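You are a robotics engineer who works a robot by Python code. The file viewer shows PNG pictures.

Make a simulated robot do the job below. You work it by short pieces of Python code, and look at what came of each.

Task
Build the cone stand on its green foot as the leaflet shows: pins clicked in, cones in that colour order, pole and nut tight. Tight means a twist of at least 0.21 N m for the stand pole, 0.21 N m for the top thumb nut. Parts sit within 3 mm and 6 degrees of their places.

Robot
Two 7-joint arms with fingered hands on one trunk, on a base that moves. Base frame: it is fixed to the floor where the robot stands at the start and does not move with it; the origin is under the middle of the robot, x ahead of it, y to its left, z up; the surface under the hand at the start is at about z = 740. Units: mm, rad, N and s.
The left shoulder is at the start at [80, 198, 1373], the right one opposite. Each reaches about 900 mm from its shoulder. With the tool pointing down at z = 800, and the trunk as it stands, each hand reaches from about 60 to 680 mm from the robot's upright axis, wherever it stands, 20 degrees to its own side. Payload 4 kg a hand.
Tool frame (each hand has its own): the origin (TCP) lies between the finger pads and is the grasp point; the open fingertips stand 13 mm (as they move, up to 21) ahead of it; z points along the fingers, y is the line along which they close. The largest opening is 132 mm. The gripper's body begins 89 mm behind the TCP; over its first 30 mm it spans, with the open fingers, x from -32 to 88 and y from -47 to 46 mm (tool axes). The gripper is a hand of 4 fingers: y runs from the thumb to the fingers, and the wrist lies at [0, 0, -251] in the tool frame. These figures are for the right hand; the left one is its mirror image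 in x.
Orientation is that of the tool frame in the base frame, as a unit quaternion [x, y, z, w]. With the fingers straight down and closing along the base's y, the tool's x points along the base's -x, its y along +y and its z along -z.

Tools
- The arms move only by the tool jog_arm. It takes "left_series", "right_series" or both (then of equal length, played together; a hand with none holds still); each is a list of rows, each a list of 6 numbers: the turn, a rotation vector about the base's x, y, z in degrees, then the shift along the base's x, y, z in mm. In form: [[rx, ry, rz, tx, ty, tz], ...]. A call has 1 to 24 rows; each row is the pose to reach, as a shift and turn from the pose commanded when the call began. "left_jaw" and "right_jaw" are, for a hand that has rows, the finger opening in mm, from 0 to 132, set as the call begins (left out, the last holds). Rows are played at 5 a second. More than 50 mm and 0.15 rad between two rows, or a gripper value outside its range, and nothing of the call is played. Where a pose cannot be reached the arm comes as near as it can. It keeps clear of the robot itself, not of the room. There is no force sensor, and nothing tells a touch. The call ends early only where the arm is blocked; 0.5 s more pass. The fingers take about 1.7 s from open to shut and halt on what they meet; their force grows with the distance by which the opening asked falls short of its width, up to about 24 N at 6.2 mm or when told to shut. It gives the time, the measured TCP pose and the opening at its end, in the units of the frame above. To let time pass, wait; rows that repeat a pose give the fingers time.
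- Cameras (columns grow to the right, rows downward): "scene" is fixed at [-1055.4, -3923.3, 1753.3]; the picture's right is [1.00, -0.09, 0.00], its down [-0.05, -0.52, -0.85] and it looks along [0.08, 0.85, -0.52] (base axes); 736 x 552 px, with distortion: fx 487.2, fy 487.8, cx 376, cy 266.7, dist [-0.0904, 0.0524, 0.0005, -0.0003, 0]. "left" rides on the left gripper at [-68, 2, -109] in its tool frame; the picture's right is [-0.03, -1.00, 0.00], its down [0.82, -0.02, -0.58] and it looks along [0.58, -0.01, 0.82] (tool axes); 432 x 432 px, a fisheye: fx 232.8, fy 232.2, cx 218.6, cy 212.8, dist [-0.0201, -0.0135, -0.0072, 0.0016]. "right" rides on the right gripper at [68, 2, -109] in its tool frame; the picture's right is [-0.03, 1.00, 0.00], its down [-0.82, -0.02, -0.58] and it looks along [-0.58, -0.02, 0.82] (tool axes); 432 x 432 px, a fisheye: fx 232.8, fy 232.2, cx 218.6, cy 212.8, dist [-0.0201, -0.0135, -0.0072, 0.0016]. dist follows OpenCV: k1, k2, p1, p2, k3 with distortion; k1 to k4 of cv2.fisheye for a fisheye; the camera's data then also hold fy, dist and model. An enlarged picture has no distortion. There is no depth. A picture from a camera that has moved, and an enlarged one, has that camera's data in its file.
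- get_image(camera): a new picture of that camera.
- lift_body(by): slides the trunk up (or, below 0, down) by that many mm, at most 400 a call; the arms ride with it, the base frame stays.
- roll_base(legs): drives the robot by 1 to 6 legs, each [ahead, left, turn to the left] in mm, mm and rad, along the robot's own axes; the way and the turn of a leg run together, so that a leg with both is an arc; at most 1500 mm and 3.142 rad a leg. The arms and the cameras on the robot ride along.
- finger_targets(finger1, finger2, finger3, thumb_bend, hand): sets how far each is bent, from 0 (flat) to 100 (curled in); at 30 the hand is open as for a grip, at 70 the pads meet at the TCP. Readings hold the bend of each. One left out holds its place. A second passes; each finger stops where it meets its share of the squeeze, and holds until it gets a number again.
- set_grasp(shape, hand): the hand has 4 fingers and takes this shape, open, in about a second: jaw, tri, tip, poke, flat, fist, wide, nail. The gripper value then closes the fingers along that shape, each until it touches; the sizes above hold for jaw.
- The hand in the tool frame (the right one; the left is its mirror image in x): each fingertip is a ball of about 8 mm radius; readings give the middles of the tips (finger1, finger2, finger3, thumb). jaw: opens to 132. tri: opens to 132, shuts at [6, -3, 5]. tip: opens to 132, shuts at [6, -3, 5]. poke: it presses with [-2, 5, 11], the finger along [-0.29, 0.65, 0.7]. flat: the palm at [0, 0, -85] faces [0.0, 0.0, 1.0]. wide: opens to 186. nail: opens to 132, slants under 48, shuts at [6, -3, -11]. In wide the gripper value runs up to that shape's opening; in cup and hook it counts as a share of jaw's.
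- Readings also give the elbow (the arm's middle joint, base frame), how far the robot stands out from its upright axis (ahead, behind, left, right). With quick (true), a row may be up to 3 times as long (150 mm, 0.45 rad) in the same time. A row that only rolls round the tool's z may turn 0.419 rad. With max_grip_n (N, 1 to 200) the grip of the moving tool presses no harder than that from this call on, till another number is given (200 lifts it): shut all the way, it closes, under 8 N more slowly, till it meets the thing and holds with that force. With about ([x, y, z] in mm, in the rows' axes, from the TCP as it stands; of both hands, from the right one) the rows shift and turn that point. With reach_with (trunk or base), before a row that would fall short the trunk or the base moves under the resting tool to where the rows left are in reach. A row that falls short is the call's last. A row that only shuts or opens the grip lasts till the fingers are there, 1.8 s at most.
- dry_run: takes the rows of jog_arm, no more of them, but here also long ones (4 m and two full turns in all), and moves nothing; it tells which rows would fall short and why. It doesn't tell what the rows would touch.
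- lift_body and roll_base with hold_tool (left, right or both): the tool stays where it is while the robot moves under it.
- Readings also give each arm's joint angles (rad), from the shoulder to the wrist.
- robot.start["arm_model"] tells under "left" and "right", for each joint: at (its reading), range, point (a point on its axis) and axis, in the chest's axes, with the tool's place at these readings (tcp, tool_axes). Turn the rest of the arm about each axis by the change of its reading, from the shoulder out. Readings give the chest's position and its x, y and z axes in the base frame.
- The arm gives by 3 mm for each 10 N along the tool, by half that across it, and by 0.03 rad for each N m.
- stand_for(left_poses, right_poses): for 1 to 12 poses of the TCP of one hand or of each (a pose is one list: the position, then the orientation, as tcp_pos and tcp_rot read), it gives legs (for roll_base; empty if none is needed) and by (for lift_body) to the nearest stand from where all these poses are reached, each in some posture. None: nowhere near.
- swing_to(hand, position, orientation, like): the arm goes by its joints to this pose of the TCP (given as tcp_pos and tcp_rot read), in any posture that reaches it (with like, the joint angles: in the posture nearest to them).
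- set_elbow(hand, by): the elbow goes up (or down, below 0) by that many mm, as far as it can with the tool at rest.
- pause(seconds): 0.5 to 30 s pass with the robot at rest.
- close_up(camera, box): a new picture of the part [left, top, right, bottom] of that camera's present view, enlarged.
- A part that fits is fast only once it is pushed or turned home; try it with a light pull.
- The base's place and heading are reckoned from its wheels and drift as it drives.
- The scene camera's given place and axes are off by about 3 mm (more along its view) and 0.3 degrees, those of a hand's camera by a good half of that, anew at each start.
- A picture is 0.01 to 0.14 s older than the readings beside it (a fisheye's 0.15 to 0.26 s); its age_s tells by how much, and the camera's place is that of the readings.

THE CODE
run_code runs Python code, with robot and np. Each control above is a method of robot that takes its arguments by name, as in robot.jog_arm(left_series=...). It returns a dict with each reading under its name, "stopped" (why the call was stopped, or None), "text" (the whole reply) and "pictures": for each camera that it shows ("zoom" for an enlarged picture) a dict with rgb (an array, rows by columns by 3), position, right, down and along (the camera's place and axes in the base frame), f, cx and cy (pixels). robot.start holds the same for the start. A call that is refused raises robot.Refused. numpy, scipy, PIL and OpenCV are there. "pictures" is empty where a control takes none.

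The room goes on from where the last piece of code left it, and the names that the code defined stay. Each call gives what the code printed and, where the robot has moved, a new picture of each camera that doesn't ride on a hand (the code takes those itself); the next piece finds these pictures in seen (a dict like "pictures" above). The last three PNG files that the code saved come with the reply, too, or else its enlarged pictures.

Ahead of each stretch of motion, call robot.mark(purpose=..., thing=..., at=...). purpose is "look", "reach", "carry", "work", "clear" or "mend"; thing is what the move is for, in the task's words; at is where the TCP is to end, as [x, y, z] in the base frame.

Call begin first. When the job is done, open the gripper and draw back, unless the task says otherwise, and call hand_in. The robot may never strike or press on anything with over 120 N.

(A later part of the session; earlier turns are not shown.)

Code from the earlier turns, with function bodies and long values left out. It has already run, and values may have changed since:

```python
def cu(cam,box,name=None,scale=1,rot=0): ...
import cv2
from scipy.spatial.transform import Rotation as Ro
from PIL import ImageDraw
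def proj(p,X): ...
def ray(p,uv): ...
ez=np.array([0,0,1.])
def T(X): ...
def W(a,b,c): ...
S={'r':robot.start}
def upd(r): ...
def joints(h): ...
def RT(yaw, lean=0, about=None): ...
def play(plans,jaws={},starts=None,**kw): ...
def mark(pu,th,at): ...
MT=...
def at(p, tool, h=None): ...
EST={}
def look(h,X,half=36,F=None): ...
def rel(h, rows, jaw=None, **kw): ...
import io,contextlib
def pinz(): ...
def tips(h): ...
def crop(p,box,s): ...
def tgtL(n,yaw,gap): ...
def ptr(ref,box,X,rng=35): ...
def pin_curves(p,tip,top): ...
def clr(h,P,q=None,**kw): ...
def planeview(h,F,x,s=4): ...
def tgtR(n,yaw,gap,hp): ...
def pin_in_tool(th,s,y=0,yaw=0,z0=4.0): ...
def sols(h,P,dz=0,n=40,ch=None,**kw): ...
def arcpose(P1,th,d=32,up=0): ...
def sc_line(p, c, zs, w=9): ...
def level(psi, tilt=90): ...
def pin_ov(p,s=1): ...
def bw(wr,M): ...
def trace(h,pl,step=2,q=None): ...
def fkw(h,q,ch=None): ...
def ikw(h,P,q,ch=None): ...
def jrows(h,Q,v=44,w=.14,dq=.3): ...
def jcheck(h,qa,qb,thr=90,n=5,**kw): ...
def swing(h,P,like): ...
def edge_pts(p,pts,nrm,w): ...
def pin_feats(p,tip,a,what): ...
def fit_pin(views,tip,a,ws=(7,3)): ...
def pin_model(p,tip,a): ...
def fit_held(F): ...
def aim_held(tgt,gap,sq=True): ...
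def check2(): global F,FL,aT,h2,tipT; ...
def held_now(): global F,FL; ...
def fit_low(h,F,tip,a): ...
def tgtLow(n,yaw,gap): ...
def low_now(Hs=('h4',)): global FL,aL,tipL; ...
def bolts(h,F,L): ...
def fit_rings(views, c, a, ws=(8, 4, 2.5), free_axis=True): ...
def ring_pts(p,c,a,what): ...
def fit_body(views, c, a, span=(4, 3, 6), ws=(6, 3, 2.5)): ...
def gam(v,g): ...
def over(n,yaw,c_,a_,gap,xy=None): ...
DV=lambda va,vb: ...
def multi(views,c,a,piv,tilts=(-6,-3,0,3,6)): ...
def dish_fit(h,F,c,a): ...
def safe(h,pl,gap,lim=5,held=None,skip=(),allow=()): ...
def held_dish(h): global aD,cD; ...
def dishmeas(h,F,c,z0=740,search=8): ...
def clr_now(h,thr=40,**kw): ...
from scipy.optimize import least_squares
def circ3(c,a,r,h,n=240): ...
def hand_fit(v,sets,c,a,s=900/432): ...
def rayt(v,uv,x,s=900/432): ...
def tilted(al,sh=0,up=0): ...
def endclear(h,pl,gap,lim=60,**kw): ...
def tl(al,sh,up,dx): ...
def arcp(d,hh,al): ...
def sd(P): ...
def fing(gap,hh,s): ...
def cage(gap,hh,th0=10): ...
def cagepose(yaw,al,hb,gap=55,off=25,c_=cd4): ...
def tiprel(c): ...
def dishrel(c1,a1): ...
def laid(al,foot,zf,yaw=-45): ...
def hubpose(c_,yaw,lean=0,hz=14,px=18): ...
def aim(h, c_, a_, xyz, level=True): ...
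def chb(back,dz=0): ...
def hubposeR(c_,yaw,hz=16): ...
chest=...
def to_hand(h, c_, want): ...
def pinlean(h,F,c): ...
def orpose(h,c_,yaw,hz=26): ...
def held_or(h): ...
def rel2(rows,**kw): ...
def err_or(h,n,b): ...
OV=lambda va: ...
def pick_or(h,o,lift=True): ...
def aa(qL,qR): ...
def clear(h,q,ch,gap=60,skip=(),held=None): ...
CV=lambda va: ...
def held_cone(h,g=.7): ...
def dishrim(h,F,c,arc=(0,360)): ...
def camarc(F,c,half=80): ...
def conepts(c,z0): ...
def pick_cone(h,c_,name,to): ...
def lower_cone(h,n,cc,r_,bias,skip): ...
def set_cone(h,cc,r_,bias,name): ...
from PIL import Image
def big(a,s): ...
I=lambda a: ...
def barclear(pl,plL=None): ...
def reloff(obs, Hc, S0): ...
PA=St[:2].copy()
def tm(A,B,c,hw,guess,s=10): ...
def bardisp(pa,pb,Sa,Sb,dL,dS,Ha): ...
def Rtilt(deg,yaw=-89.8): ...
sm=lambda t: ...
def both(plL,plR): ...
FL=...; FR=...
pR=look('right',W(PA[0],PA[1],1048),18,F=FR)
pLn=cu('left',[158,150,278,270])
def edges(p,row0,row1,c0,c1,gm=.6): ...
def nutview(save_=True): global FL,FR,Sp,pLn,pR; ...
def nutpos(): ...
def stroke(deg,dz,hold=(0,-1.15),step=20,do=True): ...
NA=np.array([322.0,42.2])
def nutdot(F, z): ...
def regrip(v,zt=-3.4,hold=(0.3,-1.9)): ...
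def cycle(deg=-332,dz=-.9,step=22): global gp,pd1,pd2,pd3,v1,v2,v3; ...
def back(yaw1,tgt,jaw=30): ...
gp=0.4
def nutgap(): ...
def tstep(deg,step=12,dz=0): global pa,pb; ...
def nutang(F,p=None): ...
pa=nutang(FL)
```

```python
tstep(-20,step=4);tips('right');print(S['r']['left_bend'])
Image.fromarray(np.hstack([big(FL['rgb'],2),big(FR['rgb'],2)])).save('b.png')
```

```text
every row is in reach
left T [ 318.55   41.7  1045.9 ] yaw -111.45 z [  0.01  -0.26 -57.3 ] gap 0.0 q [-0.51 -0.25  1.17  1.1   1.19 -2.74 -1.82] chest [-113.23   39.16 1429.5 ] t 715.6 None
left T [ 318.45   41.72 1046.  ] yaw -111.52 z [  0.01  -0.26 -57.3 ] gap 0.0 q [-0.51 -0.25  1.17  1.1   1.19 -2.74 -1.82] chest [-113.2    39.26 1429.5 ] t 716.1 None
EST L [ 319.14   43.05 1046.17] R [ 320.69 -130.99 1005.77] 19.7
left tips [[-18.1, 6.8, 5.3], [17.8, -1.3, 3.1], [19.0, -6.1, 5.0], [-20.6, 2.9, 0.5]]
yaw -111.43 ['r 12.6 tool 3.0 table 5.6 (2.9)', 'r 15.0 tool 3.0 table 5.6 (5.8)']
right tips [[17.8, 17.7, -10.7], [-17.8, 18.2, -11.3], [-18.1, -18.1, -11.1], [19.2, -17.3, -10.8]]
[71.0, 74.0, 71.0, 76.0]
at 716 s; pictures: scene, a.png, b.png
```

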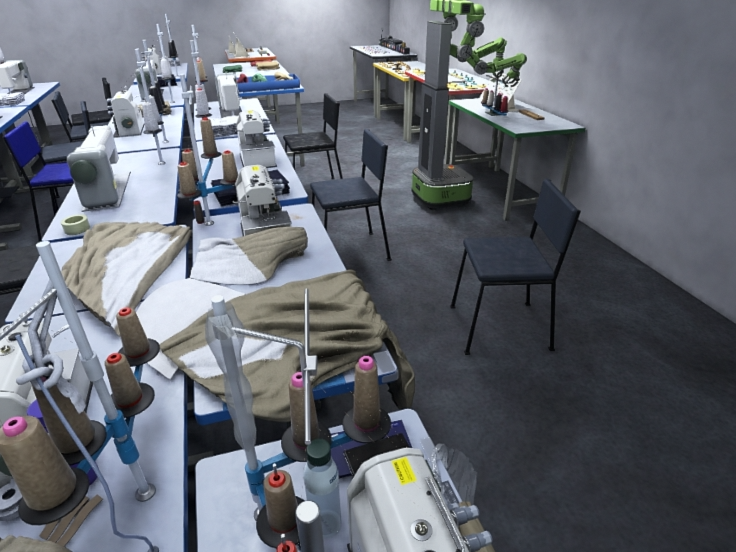

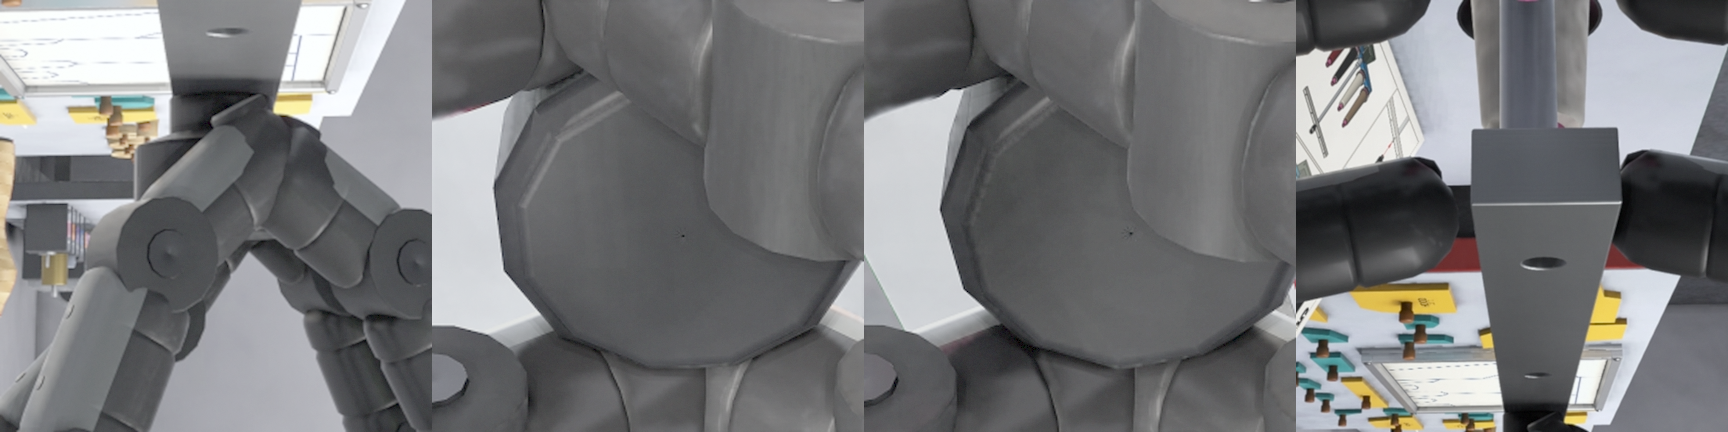

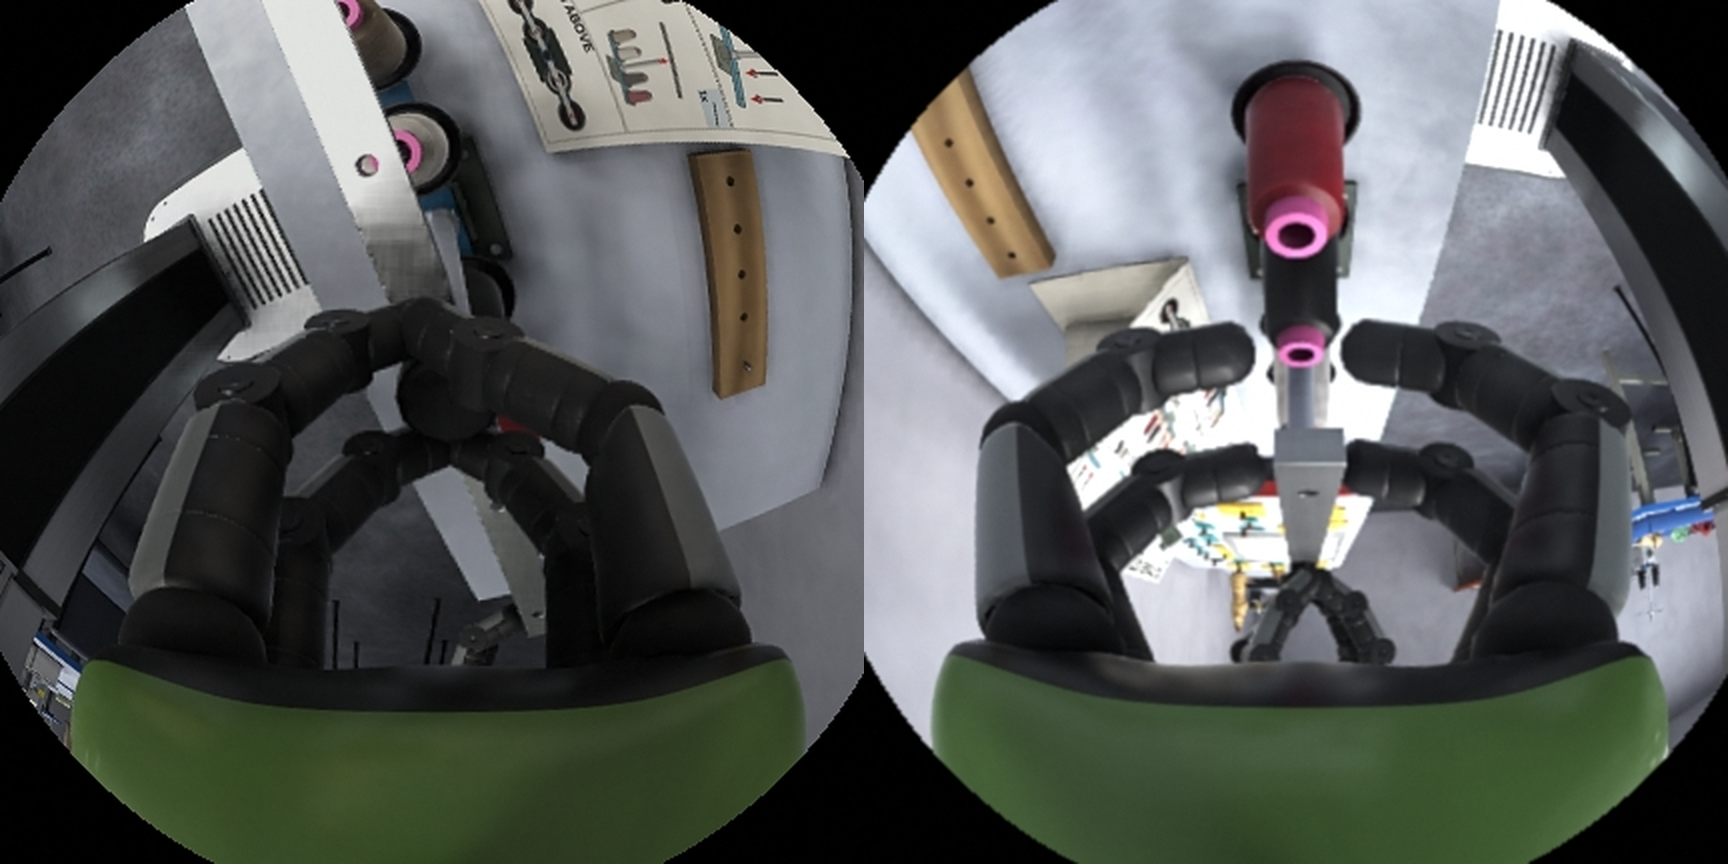

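```python
v,_=nutdot(FL,1028.2+gp+21)
p0,M0=EST['left'];c=p0+M0@np.array([v[0],v[1]+.4,0]);d=M0@np.array([v[0]-.3,v[1]+1.9,0])*.6;ps=[]
for t in np.linspace(0,1,8)[1:]:
    Rz=Ro.from_euler('z',np.radians(-25*t)).as_matrix();ps.append((c+Rz@(p0+d*min(1,2*t)-c),Rz@M0))
play({'left':ps},{},{'left':EST['left']})
nutview(False);pb=pa;pa=nutang(FL);tips('right');v,_=nutdot(FL,1028.2+gp+21)
I(np.hstack([gam(pR,.5)['rgb'],gam(pb,.5)['rgb'],gam(pa,.5)['rgb'],gam(look('right',W(PA[0],PA[1]-163,1024),50,F=FR),.8)['rgb']])).save('a.png')
```

```text
dot [266. 233.] [ 323.26   41.77 1049.6 ] in tool [-0.29 -4.3  -3.42]
left T [ 319.14   44.74 1047.6 ] yaw -136.39 z [  0.12  -0.44 -57.3 ] gap 0.0 q [-0.5  -0.21  1.1   1.17  1.27 -2.83 -2.19] chest [-115.13   41.14 1430.4 ] t 717.9 None
left T [ 319.24   44.72 1047.5 ] yaw -136.54 z [ -0.02  -0.36 -57.3 ] gap 0.0 q [-0.5  -0.21  1.1   1.17  1.27 -2.83 -2.19] chest [-115.04   41.11 1430.3 ] t 718.4 None
EST L [ 320.06   45.01 1047.59] R [ 319.53 -130.5  1006.79] 19.7
left tips [[-18.1, 6.8, 5.3], [17.8, -1.3, 3.1], [17.9, -6.8, 6.4], [-21.3, 4.9, 0.0]]
yaw -136.51 ['r 12.4 tool 18.5 table 25.0 (4.2)', 'r 14.9 tool 18.5 table 25.0 (4.6)']
right tips [[17.8, 17.7, -10.7], [-17.8, 18.2, -11.3], [-18.1, -18.1, -11.1], [19.2, -17.3, -10.8]]
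dot [272. 228.] [ 323.28   41.42 1049.6 ] in tool [ 0.15 -4.83 -1.99]
at 718 s; pictures: scene, a.png
```

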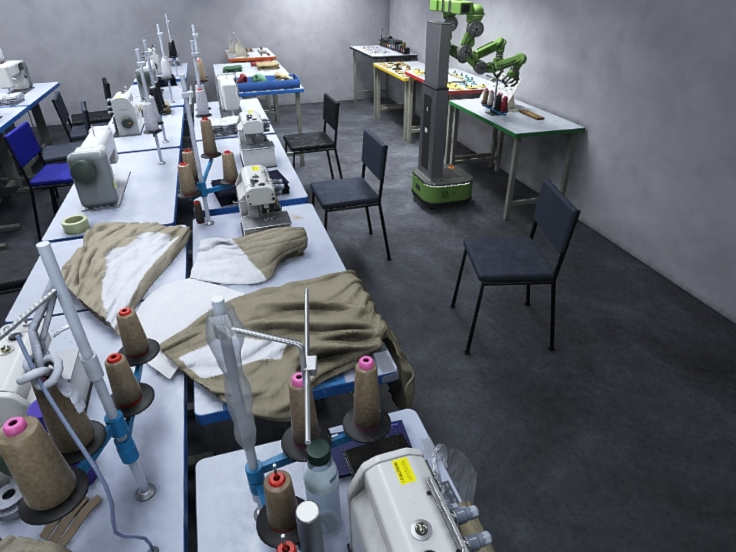

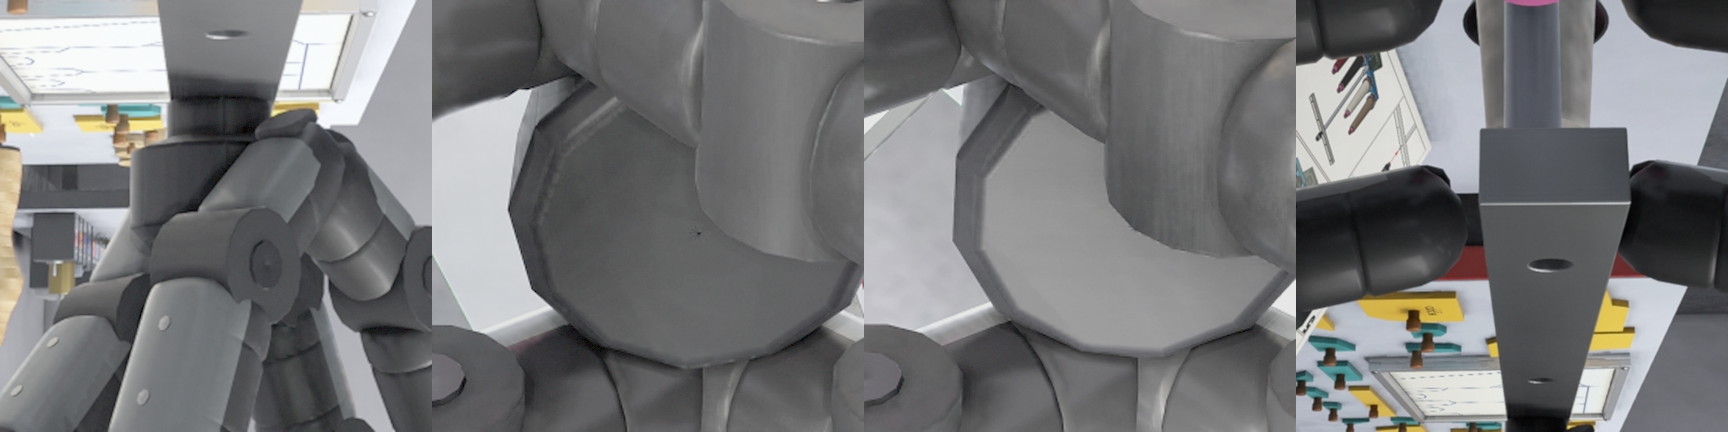

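```python
def boxes_for(h,F):
    B=[]
    for u in range(0,361,60):
        for v in range(0,301,60):
            if np.hypot(u+36-218,v+36-213)<225: B.append([u,v,u+72,v+72])
    return B
def shots(h,F,B): return [at(dict(cu(h,b),hand=h),F['tool']) for b in B]
A_,B_,C_=W(426,68,740),W(415,490,740),W(570,280,1004);nL=np.cross(B_-A_,C_-A_);nL/=np.linalg.norm(nL)
def hit(o,d):
    # a background point: leaflet, table top or floor; None near the stand, the robot or the rack's rim
    t=((A_-o)@nL)/(d@nL);X=T(o+d*t)
    if t>0 and 745<X[2]<1000 and 75<X[1]<480: return o+d*t
    if t>0 and 730<X[2]<1020 and 40<X[1]<510: return None
    if d[2]>-.15: return None
    for z in (1028,970,921,860,800):
        X=T(o+d*(z-o[2])/d[2])
        if abs(X[0]-322)<48 and -260<X[1]<240: return None
    X=T(o+d*(760-o[2])/d[2])
    if 560<X[0]<645 and -260<X[1]<60: return W(*X)
    X=T(o+d*(740-o[2])/d[2])
    if 170<X[0]<810 and -430<X[1]<600: return W(*X)
    if X[0]>=810: return None
    X=o+d*(300-o[2])/d[2];Xt=T(X)
    if Xt[0]<160 and abs(Xt[1]-40)<300: return X if Xt[0]>-60 else None
    return o+d*(0-o[2])/d[2]
def spring(h,PA_,PB_,tool,draw=None):
    Xs,Ds,UV=[],[],[]
    for a,b in zip(PA_,PB_):
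        ga,gb=[cv2.GaussianBlur(cv2.cvtColor(p['rgb'],cv2.COLOR_RGB2GRAY),(0,0),1.2) for p in (a,b)]
        gb=np.clip(gb.astype(np.float32)*(ga.mean()/gb.mean()),0,255).astype(np.uint8)
        f=cv2.goodFeaturesToTrack(ga,25,.06,25,blockSize=9)
        if f is None: continue
        ev=cv2.cornerMinEigenVal(ga,15)
        g,s_,_=cv2.calcOpticalFlowPyrLK(ga,gb,f,None,winSize=(41,41),maxLevel=3);f2,s2,_=cv2.calcOpticalFlowPyrLK(gb,ga,g,None,winSize=(41,41),maxLevel=3)
        for u,v_,u2,k1,k2 in zip(f[:,0],g[:,0],f2[:,0],s_[:,0],s2[:,0]):
            if not(k1 and k2) or np.linalg.norm(u-u2)>.3 or min(*u,*v_)<22 or max(*u,*v_)>410 or ev[int(u[1]),int(u[0])]<2e-5: continue
            o,d=ray(a,u);X=hit(o,d)
            if X is None: continue
            uf=proj(FL if h=='left' else FR,X)
            if 55<uf[0]<385 and uf[1]>138+.42*max(0,abs(uf[0]-218)-20) or uf[1]>315 or np.hypot(uf[0]-218,uf[1]-213)>228: continue
            Xs.append(X);Ds.append(b['tool'][1].T@ray(b,v_)[1] if 'tool' in b else None);UV.append(uf)
    Xs,Ds=np.array(Xs),np.array(Ds)
    def res(v):
        M=Ro.from_rotvec(v[3:]/1000).as_matrix()@tool[1];o=tool[0]+v[:3]+M@MT[h][0];e=(Xs-o)@M
        return ((e/np.linalg.norm(e,axis=1)[:,None]-Ds)*1000).ravel()
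    s_=least_squares(res,np.zeros(6),loss='cauchy',f_scale=.3);r=np.linalg.norm(s_.fun.reshape(-1,3),axis=1)
    cov=np.linalg.inv(s_.jac.T@s_.jac)*np.median(r)**2
    print(len(Xs),'points, median res %.2f mrad; shift'%np.median(r),T(s_.x[:3]),'turn mrad',T(s_.x[3:]),'+-',np.sqrt(np.diag(cov))[3:])
    if draw:
        im=I(big((FL if h=='left' else FR)['rgb'],2));d=ImageDraw.Draw(im)
        for u,k in zip(UV,r): d.ellipse([2*u[0]-2,2*u[1]-2,2*u[0]+2,2*u[1]+2],fill=(0,255,0) if k<.6 else (255,0,0))
        im.save(draw)
    return s_.x
BX=boxes_for('left',FL);SA=shots('left',FL,BX);toolA=FL['tool'];print(len(SA),'tool' in SA[0])
SA2=shots('left',FL,BX);spring('left',SA,SA2,toolA,'a.png');qA=joints('left').copy();print(S['r']['left_joint angles'])
```

```text
40 True
105 points, median res 0.02 mrad; shift [ 0.01 -0.   -0.02] turn mrad [0.02 0.01 0.01] +- [0.01 0.   0.  ]
[-0.503, -0.211, 1.098, 1.169, 1.271, -2.827, -2.19]
at 718 s; pictures: a.png
```

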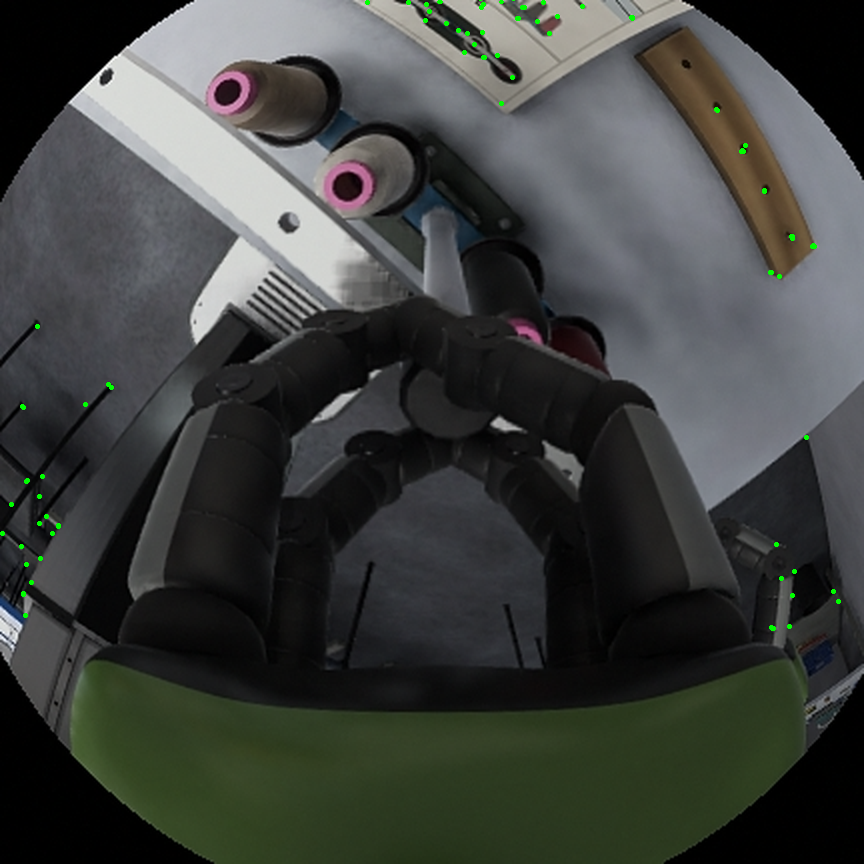

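```python
mark('clear','top thumb nut',EST['left'][0])
r=upd(robot.finger_targets(finger1=60,finger2=60,finger3=60,thumb_bend=60,hand='left'))
nutview(False);SB=shots('left',FL,BX);x=spring('left',SA,SB,toolA,'b.png');print('twist N m',-x[5]/30,S['r']['left_joint angles'])
pb=pa;pa=nutang(FL);v1,_=nutdot(FL,1028.2+gp+21)
I(np.hstack([gam(pR,.5)['rgb'],gam(pb,.5)['rgb'],gam(pa,.5)['rgb'],gam(look('right',W(PA[0],PA[1]-163,1024),50,F=FR),.8)['rgb']])).save('a.png')
```

```text
left T [ 322.6    43.24 1046.9 ] yaw -136.80 z [ -0.16  -0.28 -57.3 ] gap 33.6 q [-0.5  -0.21  1.1   1.17  1.27 -2.83 -2.19] chest [-112.59   40.15 1431.2 ] t 720.2 None
EST L [ 323.23   43.94 1046.65] R [ 321.28 -130.6  1005.21] 19.6
left tips [[-18.3, 23.8, 4.8], [18.4, 24.9, 5.1], [17.9, -23.4, 5.0], [-19.1, -23.3, 5.0]]
104 points, median res 0.16 mrad; shift [ 3.58 -0.86 -1.1 ] turn mrad [ 3.74  2.19 -4.25] +- [0.09 0.04 0.04]
twist N m 0.14158510075498926 [-0.504, -0.206, 1.096, 1.166, 1.271, -2.829, -2.192]
yaw -136.72 ['r 12.5 tool 17.0 table 26.3 (3.7)', 'r 15.0 tool 16.5 table 26.8 (5.9)']
dot [231. 255.] [ 322.79   41.28 1049.6 ] in tool [ 2.15 -1.63 -2.94]
at 720 s; pictures: scene, b.png, a.png
```

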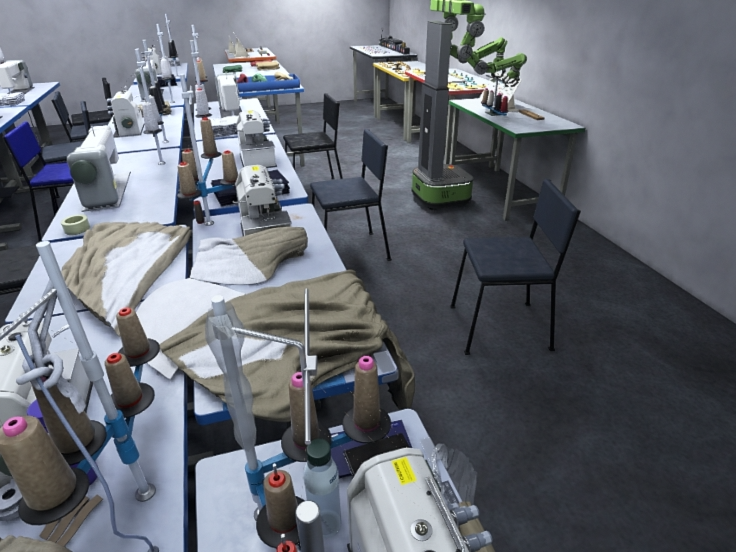

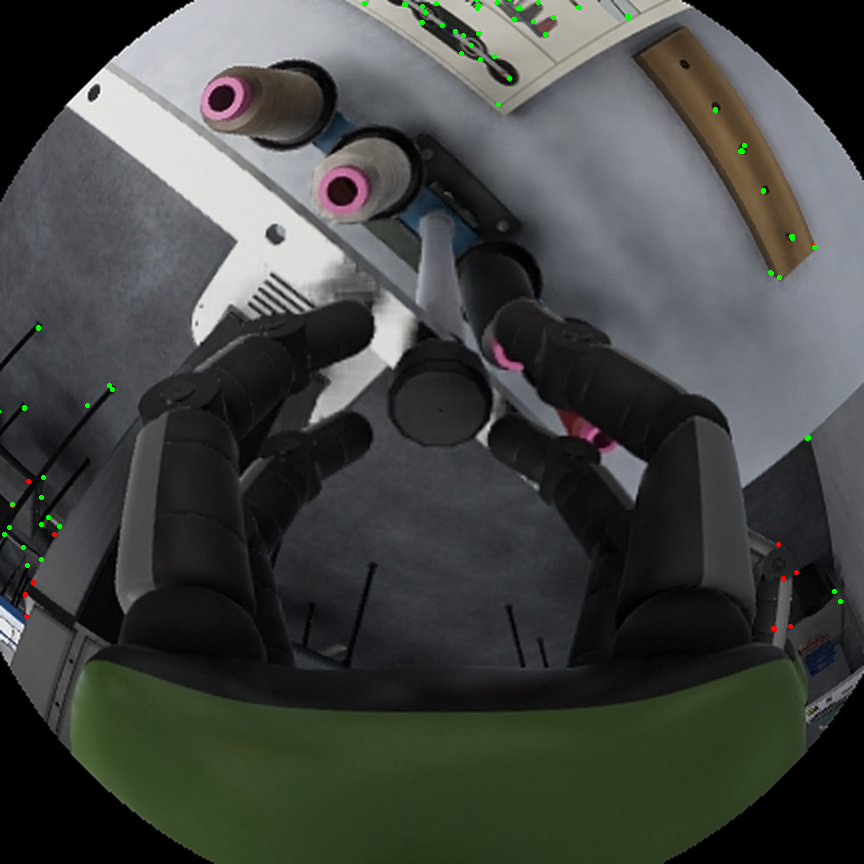

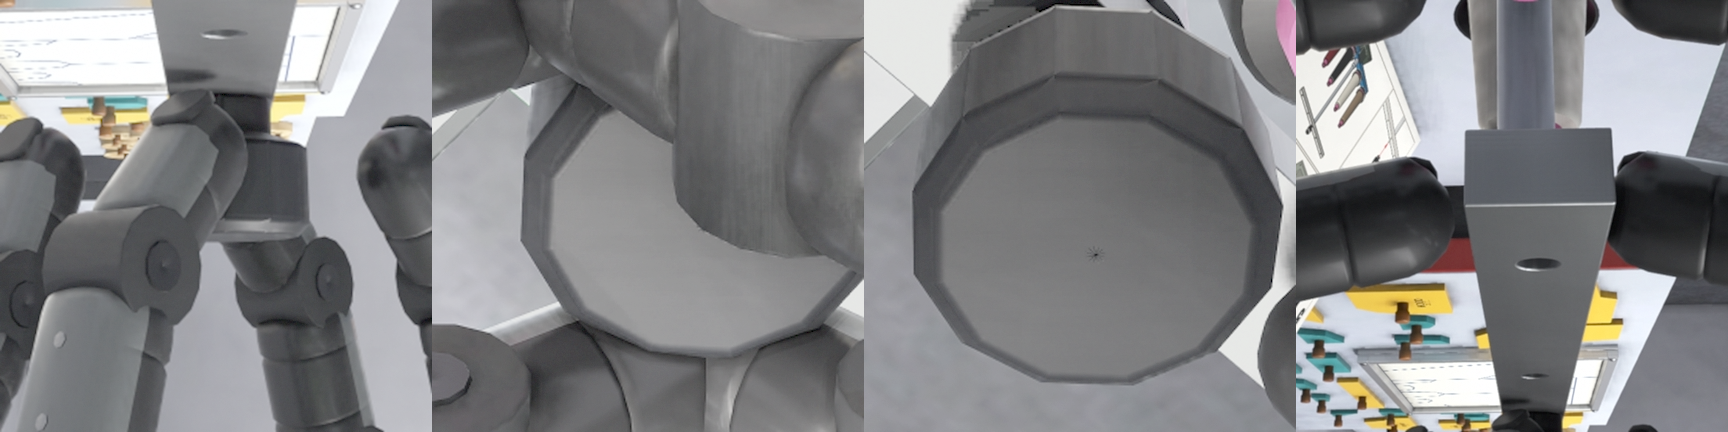

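```python
mark('reach','top thumb nut',W(322,41,1046))
yw=-60.;M=RT(yw);nc=np.array([322.6,41.3,0]);tg=nc-T(M@np.array([.3,-1.7,0]));tg[2]=1045.6
p0,M0=EST['left'];y0=np.degrees(np.arctan2(*T(M0[:,0])[1::-1]));rv=Ro.from_matrix(RT(y0).T@M0).as_rotvec()
ps=[(p0+(W(*tg)-p0)*t,RT(y0+(yw-y0)*t)@Ro.from_rotvec(rv*(1-t)).as_matrix()) for t in (.12,.36,.62,.87,1)]
play({'left':ps},{},{'left':EST['left']},quick=True)
nutview(False);pb=pa;pa=nutang(FL);v1,_=nutdot(FL,1028.2+gp+21)
I(np.hstack([gam(pR,.5)['rgb'],gam(pb,.5)['rgb'],gam(pa,.5)['rgb'],gam(pLn,.5)['rgb']])).save('a.png')
```

```text
left T [ 321.     41.65 1045.6 ] yaw -59.73 z [  0.02   0.41 -57.3 ] gap 33.7 q [-0.52 -0.36  1.46  0.81  0.94 -2.45 -1.15] chest [-111.97   39.29 1433.1 ] t 721.7 None
left T [ 321.13   41.32 1045.6 ] yaw -59.73 z [  0.02   0.41 -57.3 ] gap 33.7 q [-0.52 -0.36  1.46  0.81  0.94 -2.45 -1.15] chest [-111.89   39.17 1433.1 ] t 722.2 None
EST L [ 321.47   42.3  1045.94] R [ 321.02 -130.44 1005.3 ] 19.7
left tips [[-18.3, 23.8, 4.8], [18.4, 24.9, 5.1], [17.9, -23.4, 5.0], [-19.3, -25.3, 5.0]]
yaw -59.67 ['r 13.4 tool 3.0 table 27.3 (4.1)', 'r 15.1 tool 3.5 table 26.8 (6.1)']
dot [237. 243.] [ 323.52   42.84 1049.6 ] in tool [ 0.54 -2.05 -3.66]
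at 722 s; pictures: scene, a.png
```

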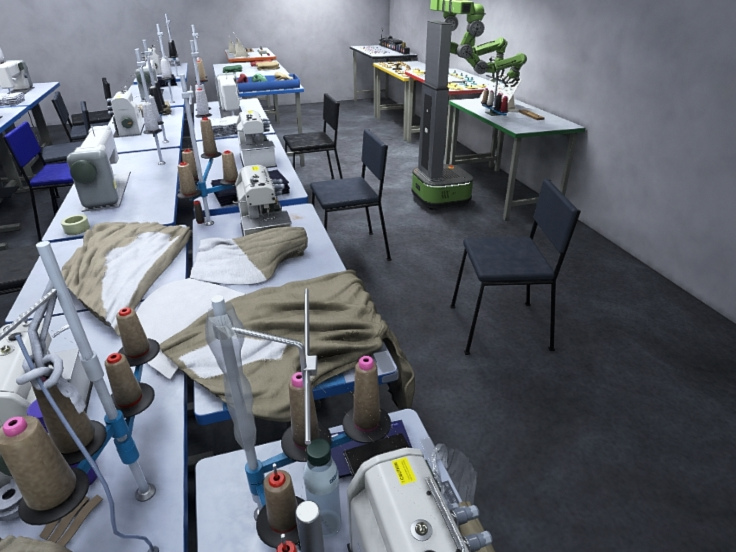

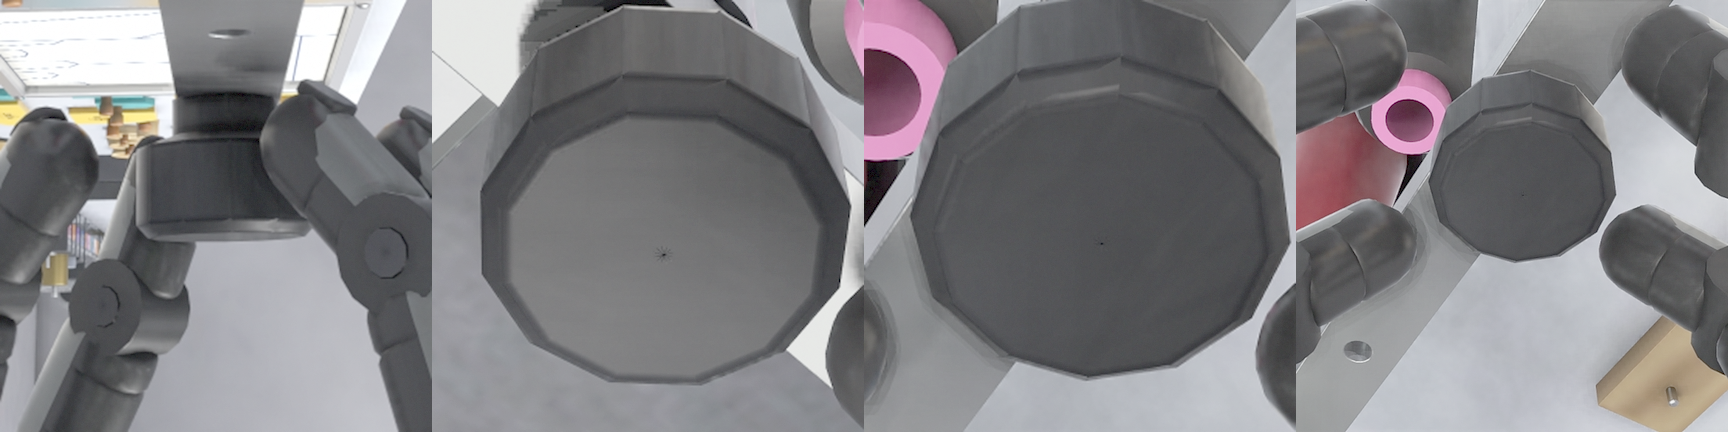

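```python
mark('work','top thumb nut',EST['left'][0])
r=upd(robot.finger_targets(finger1=77,finger2=72,finger3=77,thumb_bend=72,hand='left'));print(r['text'].split('time:')[0],r['left_bend'],r['left_fingertips'])
def chk():
    global pa,pb,v1
    nutview(False);pb=pa;pa=nutang(FL);v1,_=nutdot(FL,1028.2+gp+21);print(S['r']['left_bend'])
    I(np.hstack([gam(pR,.5)['rgb'],gam(pa,.5)['rgb'],gam(pLn,.5)['rgb'],gam(look('right',W(PA[0],PA[1]-163,1024),50,F=FR),.8)['rgb']])).save('a.png')
chk()
```

```text
[72.0, 69.0, 71.0, 72.0] [[-17.6, 5.4, -0.5], [17.9, 8.5, 5.5], [18.1, -9.4, 1.9], [-19.4, -1.5, 3.1]]
left T [ 321.12   40.81 1044.6 ] yaw -59.62 z [  0.02   0.41 -57.3 ] gap 0.2 q [-0.52 -0.36  1.46  0.81  0.94 -2.45 -1.16] chest [-113.22   41.01 1432.6 ] t 724.0 None
EST L [ 320.33   42.37 1044.66] R [ 320.91 -130.01 1005.38] 19.5
left tips [[-18.4, 3.8, 0.3], [18.0, 7.7, 4.8], [17.5, -9.6, 2.6], [-17.6, -3.5, 2.3]]
yaw -59.63 ['r 13.2 tool 2.5 table 27.9 (3.2)', 'r 15.1 tool 3.5 table 26.9 (5.2)']
dot [241. 262.] [ 323.13   42.27 1049.6 ] in tool [ 1.47 -2.38 -4.94]
[73.0, 70.0, 70.0, 72.0]
at 724 s; pictures: scene, a.png
```

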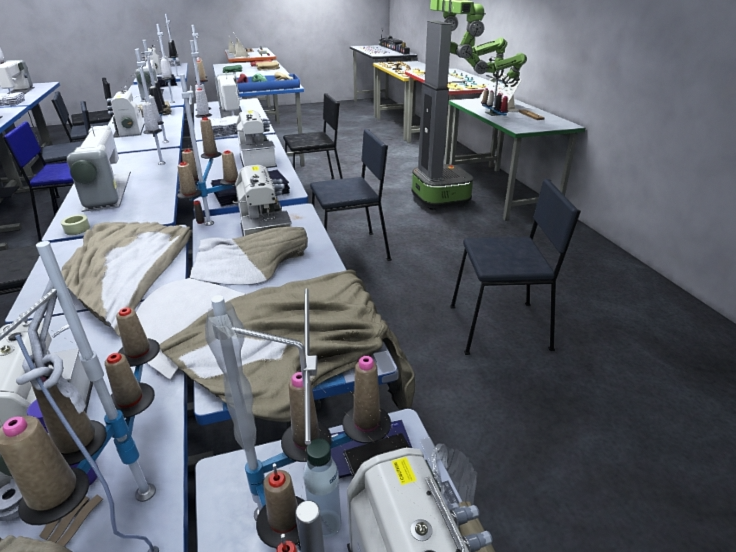

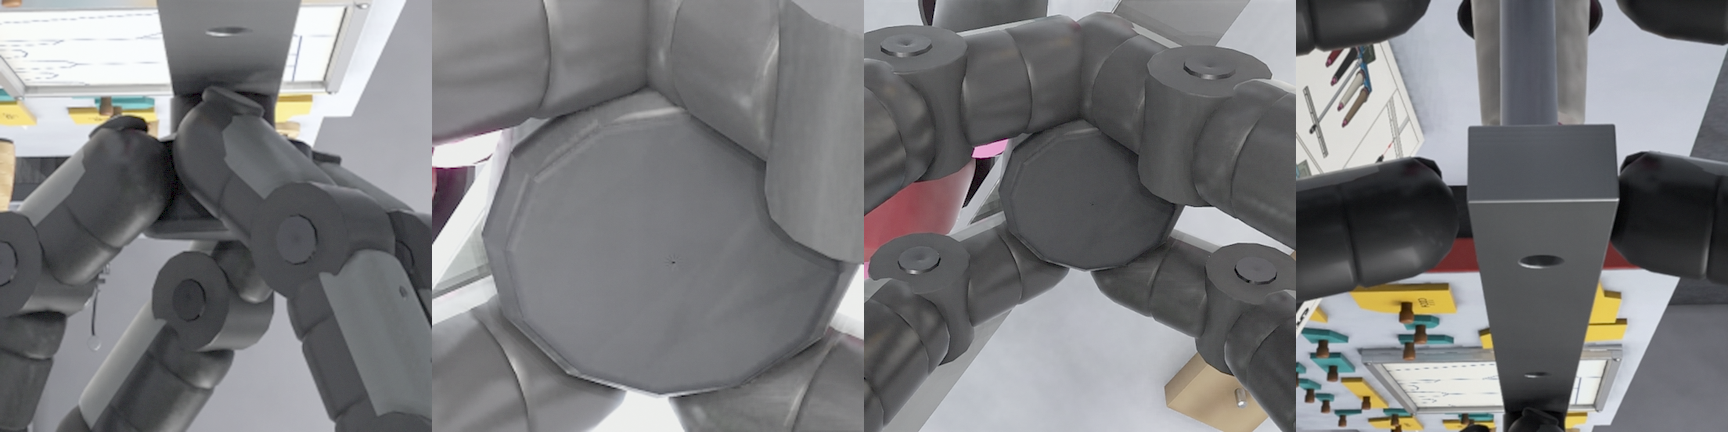

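```python
def twist(deg,hold,step=4,dz=0):
    p0,M0=EST['left'];c=p0+M0@np.array([hold[0],hold[1],0]);n=int(np.ceil(abs(deg)/step));ps=[]
    for t in np.linspace(0,1,n+1)[1:]:
        Rz=Ro.from_euler('z',np.radians(deg*t)).as_matrix();ps.append((c+Rz@(p0-c)+ez*dz*t,Rz@M0))
    play({'left':ps},{},{'left':EST['left']})
twist(-24,(0.2,-1.0));chk();tips('right')
```

```text
left T [ 319.     40.98 1044.6 ] yaw -83.63 z [  0.35   0.47 -57.3 ] gap 0.2 q [-0.52 -0.34  1.39  0.88  0.98 -2.5  -1.53] chest [-113.61   41.1  1432.6 ] t 725.6 None
left T [ 319.97   42.09 1044.4 ] yaw -83.63 z [  0.19   0.48 -57.3 ] gap 0.2 q [-0.52 -0.34  1.39  0.88  0.98 -2.5  -1.53] chest [-113.37   41.25 1432.6 ] t 726.1 None
EST L [ 319.84   42.89 1044.17] R [ 320.93 -129.34 1005.32] 19.9
left tips [[-17.7, 4.2, -0.3], [18.3, 5.7, 4.0], [18.5, -9.3, 1.4], [-19.5, -4.3, 4.4]]
yaw -83.66 ['r 13.0 tool 10.0 table 26.3 (2.7)', 'r 15.0 tool 11.0 table 25.3 (5.2)']
dot [246. 256.] [ 322.6    42.57 1049.6 ] in tool [ 0.57 -2.74 -5.42]
[73.0, 71.0, 71.0, 71.0]
right tips [[17.8, 17.7, -10.7], [-18.4, 17.3, -11.3], [-18.1, -18.1, -11.1], [19.2, -17.3, -10.8]]
at 726 s; pictures: scene, a.png
```

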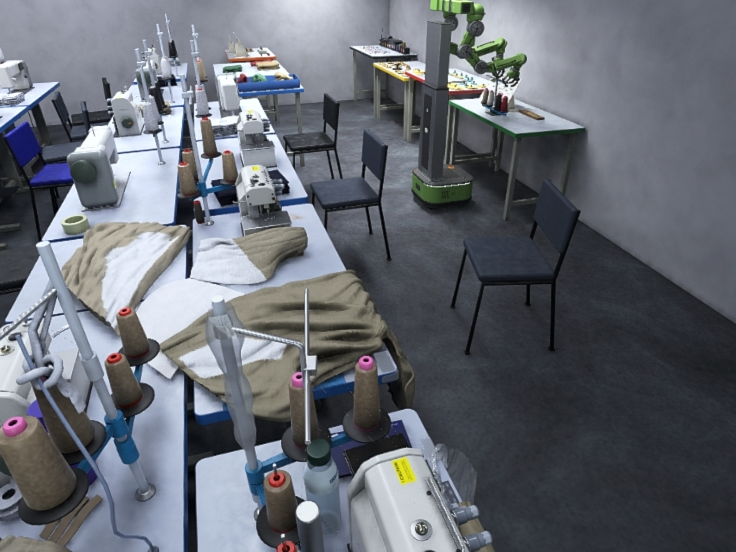

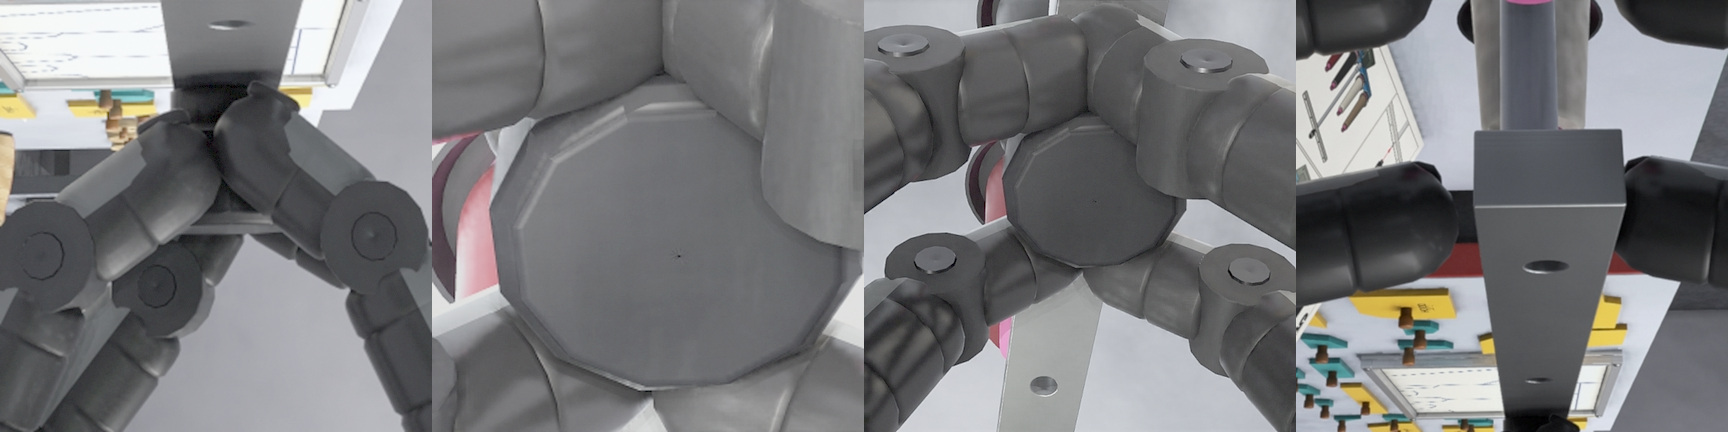

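```python
def release():
    global SA,SB,x
    F0=FL;BX=boxes_for('left',FL);SA=shots('left',FL,BX);toolA=FL['tool']
    with contextlib.redirect_stdout(io.StringIO()): va,_=nutdot(FL,1028.2+gp+21)
    c0=T(chest()[0])
    mark('clear','top thumb nut',EST['left'][0])
    upd(robot.finger_targets(finger1=60,finger2=60,finger3=60,thumb_bend=60,hand='left'))
    chk();SB=shots('left',FL,BX);x=spring('left',SA,SB,toolA,'b.png');print('twist at the TCP N m %.3f'%(-x[5]/30),'nut was at',va,'chest moved',T(chest()[0])-c0)
release()
```

```text
left T [ 319.9    40.88 1043.8 ] yaw -83.88 z [  0.35   0.47 -57.3 ] gap 34.2 q [-0.52 -0.34  1.39  0.88  0.98 -2.5  -1.54] chest [-112.42   40.   1433.3 ] t 727.8 None
EST L [ 320.05   42.3  1044.11] R [ 320.07 -130.68 1004.96] 19.3
left tips [[-18.2, 23.7, 5.3], [18.4, 24.3, 5.0], [18.1, -24.5, 4.7], [-17.8, -25.3, 4.9]]
yaw -83.88 ['r 13.2 tool 7.5 table 28.6 (3.8)', 'r 14.9 tool 9.5 table 26.6 (6.1)']
dot [246. 238.] [ 322.57   43.64 1049.6 ] in tool [-1.11 -2.68 -5.46]
[60.0, 60.0, 60.0, 60.0]
131 points, median res 0.11 mrad; shift [ 0.31 -1.61  0.02] turn mrad [ 0.94  0.59 -4.75] +- [0.05 0.06 0.03]
twist at the TCP N m 0.158 nut was at [ 0.57 -2.74 -5.42] chest moved [ 0.95 -1.24  0.7 ]
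at 728 s; pictures: scene, a.png, b.png
```

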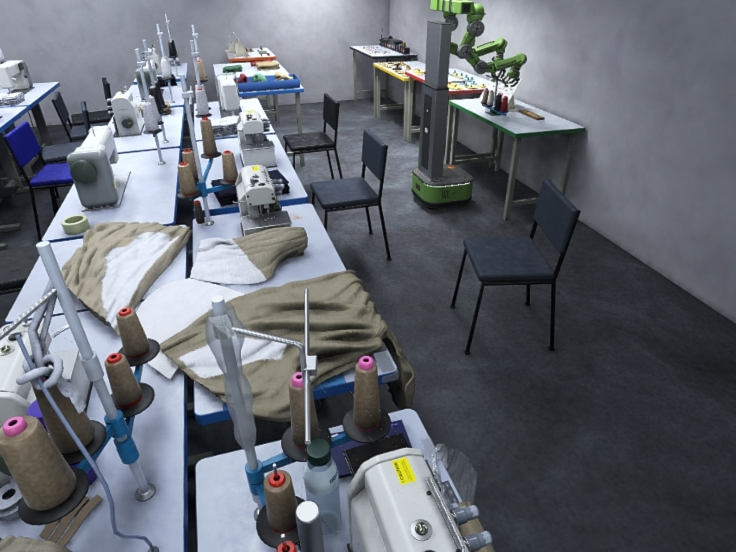

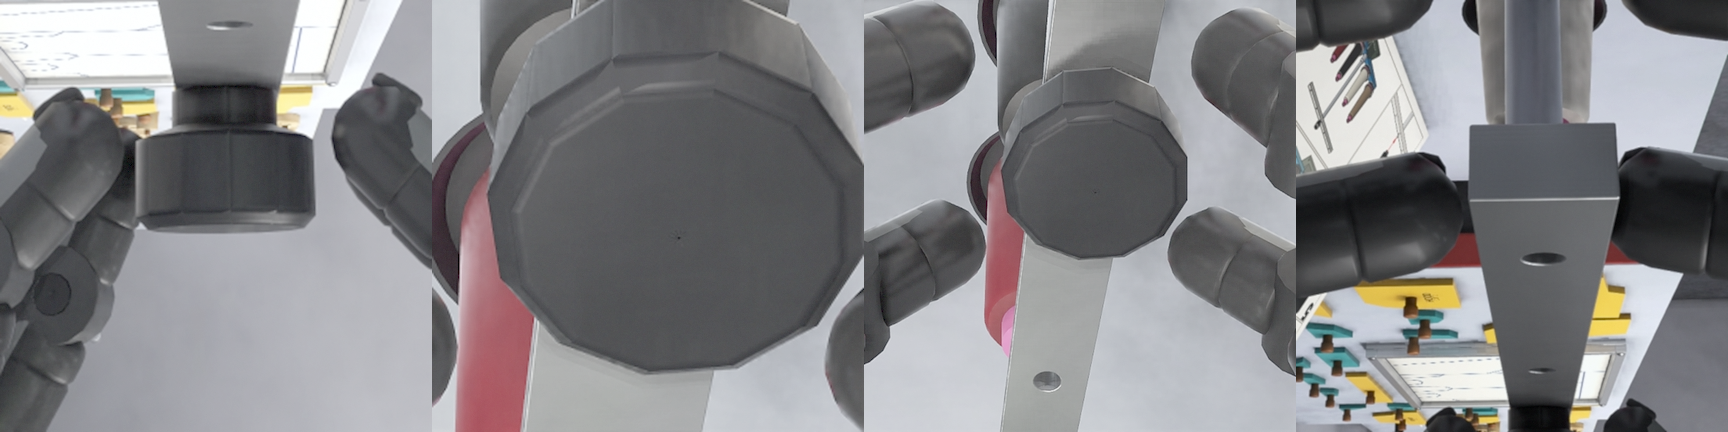

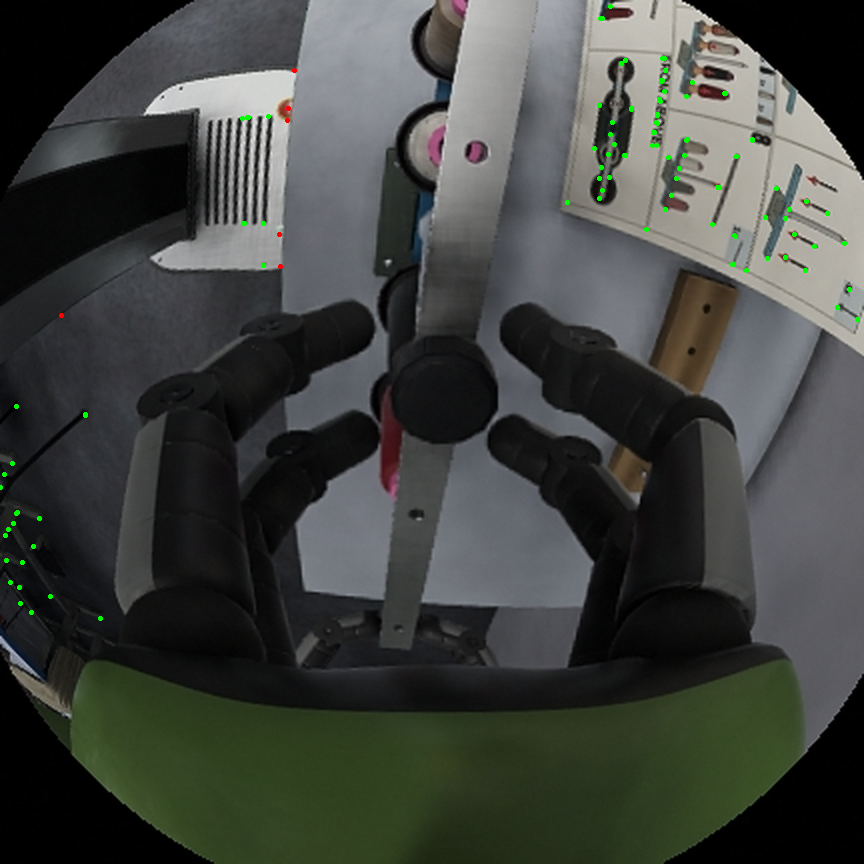

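```python
d=T(EST['left'][1]@np.array([v1[0]+18.2,v1[1]+1.0,0]));d[2]=1049.5-T(EST['left'][0])[2];print(d)
mark('reach','top thumb nut',EST['left'][0]+W(*d))
rel('left',[list(d*.15),list(d*.6),list(d)],jaw=44)
def nutdot(F,z):
    uc=np.round(proj(F,W(NA[0],NA[1],z))).astype(int)
    p=at(dict(cu('left',[int(uc[0]-34),int(uc[1]-34),int(uc[0]+34),int(uc[1]+34)]),hand='left'),F['tool'])
    g=p['rgb'].astype(np.float32).mean(2);hp=np.abs(cv2.GaussianBlur(g,(0,0),1.0)-cv2.GaussianBlur(g,(0,0),4))
    u0=proj(p,W(NA[0],NA[1],z)).round().astype(int);w=hp[u0[1]-45:u0[1]+46,u0[0]-45:u0[0]+46];j,i=np.unravel_index(np.argmax(cv2.GaussianBlur(w,(0,0),1.2)),w.shape)
    uv=np.array([u0[0]-45+i,u0[1]-45+j],float);o,d=ray(p,uv);X=o+d*(z-o[2])/d[2];v=F['tool'][1].T@(X-F['tool'][0]);print('dot',uv,T(X),'in tool',v);return v,p
NA=np.array([322.4,42.4])
def chk():
    global pa,pb,v1
    nutview(False);pb=pa;pa=nutang(FL);v1,_=nutdot(FL,1028.2+gp+21);print(S['r']['left_bend'])
    I(np.hstack([gam(pR,.5)['rgb'],gam(pa,.5)['rgb'],gam(cu('left',[138,100,298,260]),.5)['rgb'],gam(look('right',W(PA[0],PA[1]-163,1024),50,F=FR),.8)['rgb']])).save('a.png')
chk()
```

```text
[  3.49 -16.81   5.39]
left T [ 323.36   24.09 1050.2 ] yaw -83.88 z [  0.28   0.55 -57.3 ] gap 43.5 q [-0.55 -0.29  1.39  0.83  0.98 -2.51 -1.5 ] chest [-112.15   39.84 1433.3 ] t 728.8 None
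left T [ 322.87   24.2  1050.4 ] yaw -83.88 z [  0.28   0.55 -57.3 ] gap 43.5 q [-0.55 -0.29  1.39  0.83  0.98 -2.51 -1.5 ] chest [-112.15   39.84 1433.3 ] t 729.3 None
EST L [ 323.16   25.61 1050.26] R [ 320.2  -130.76 1004.86] 19.6
left tips [[-18.1, 30.5, 5.1], [17.0, 30.0, 5.2], [18.3, -30.6, 5.3], [-17.6, -30.6, 5.2]]
yaw -83.85 ['r 13.3 tool 7.5 table 28.6 (2.7)', 'r 15.0 tool 9.5 table 26.6 (6.1)']
dot [219. 221.] [ 322.69   42.83 1049.6 ] in tool [-17.16  -1.37   0.82]
[57.0, 57.0, 57.0, 57.0]
at 729 s; pictures: scene, a.png
```

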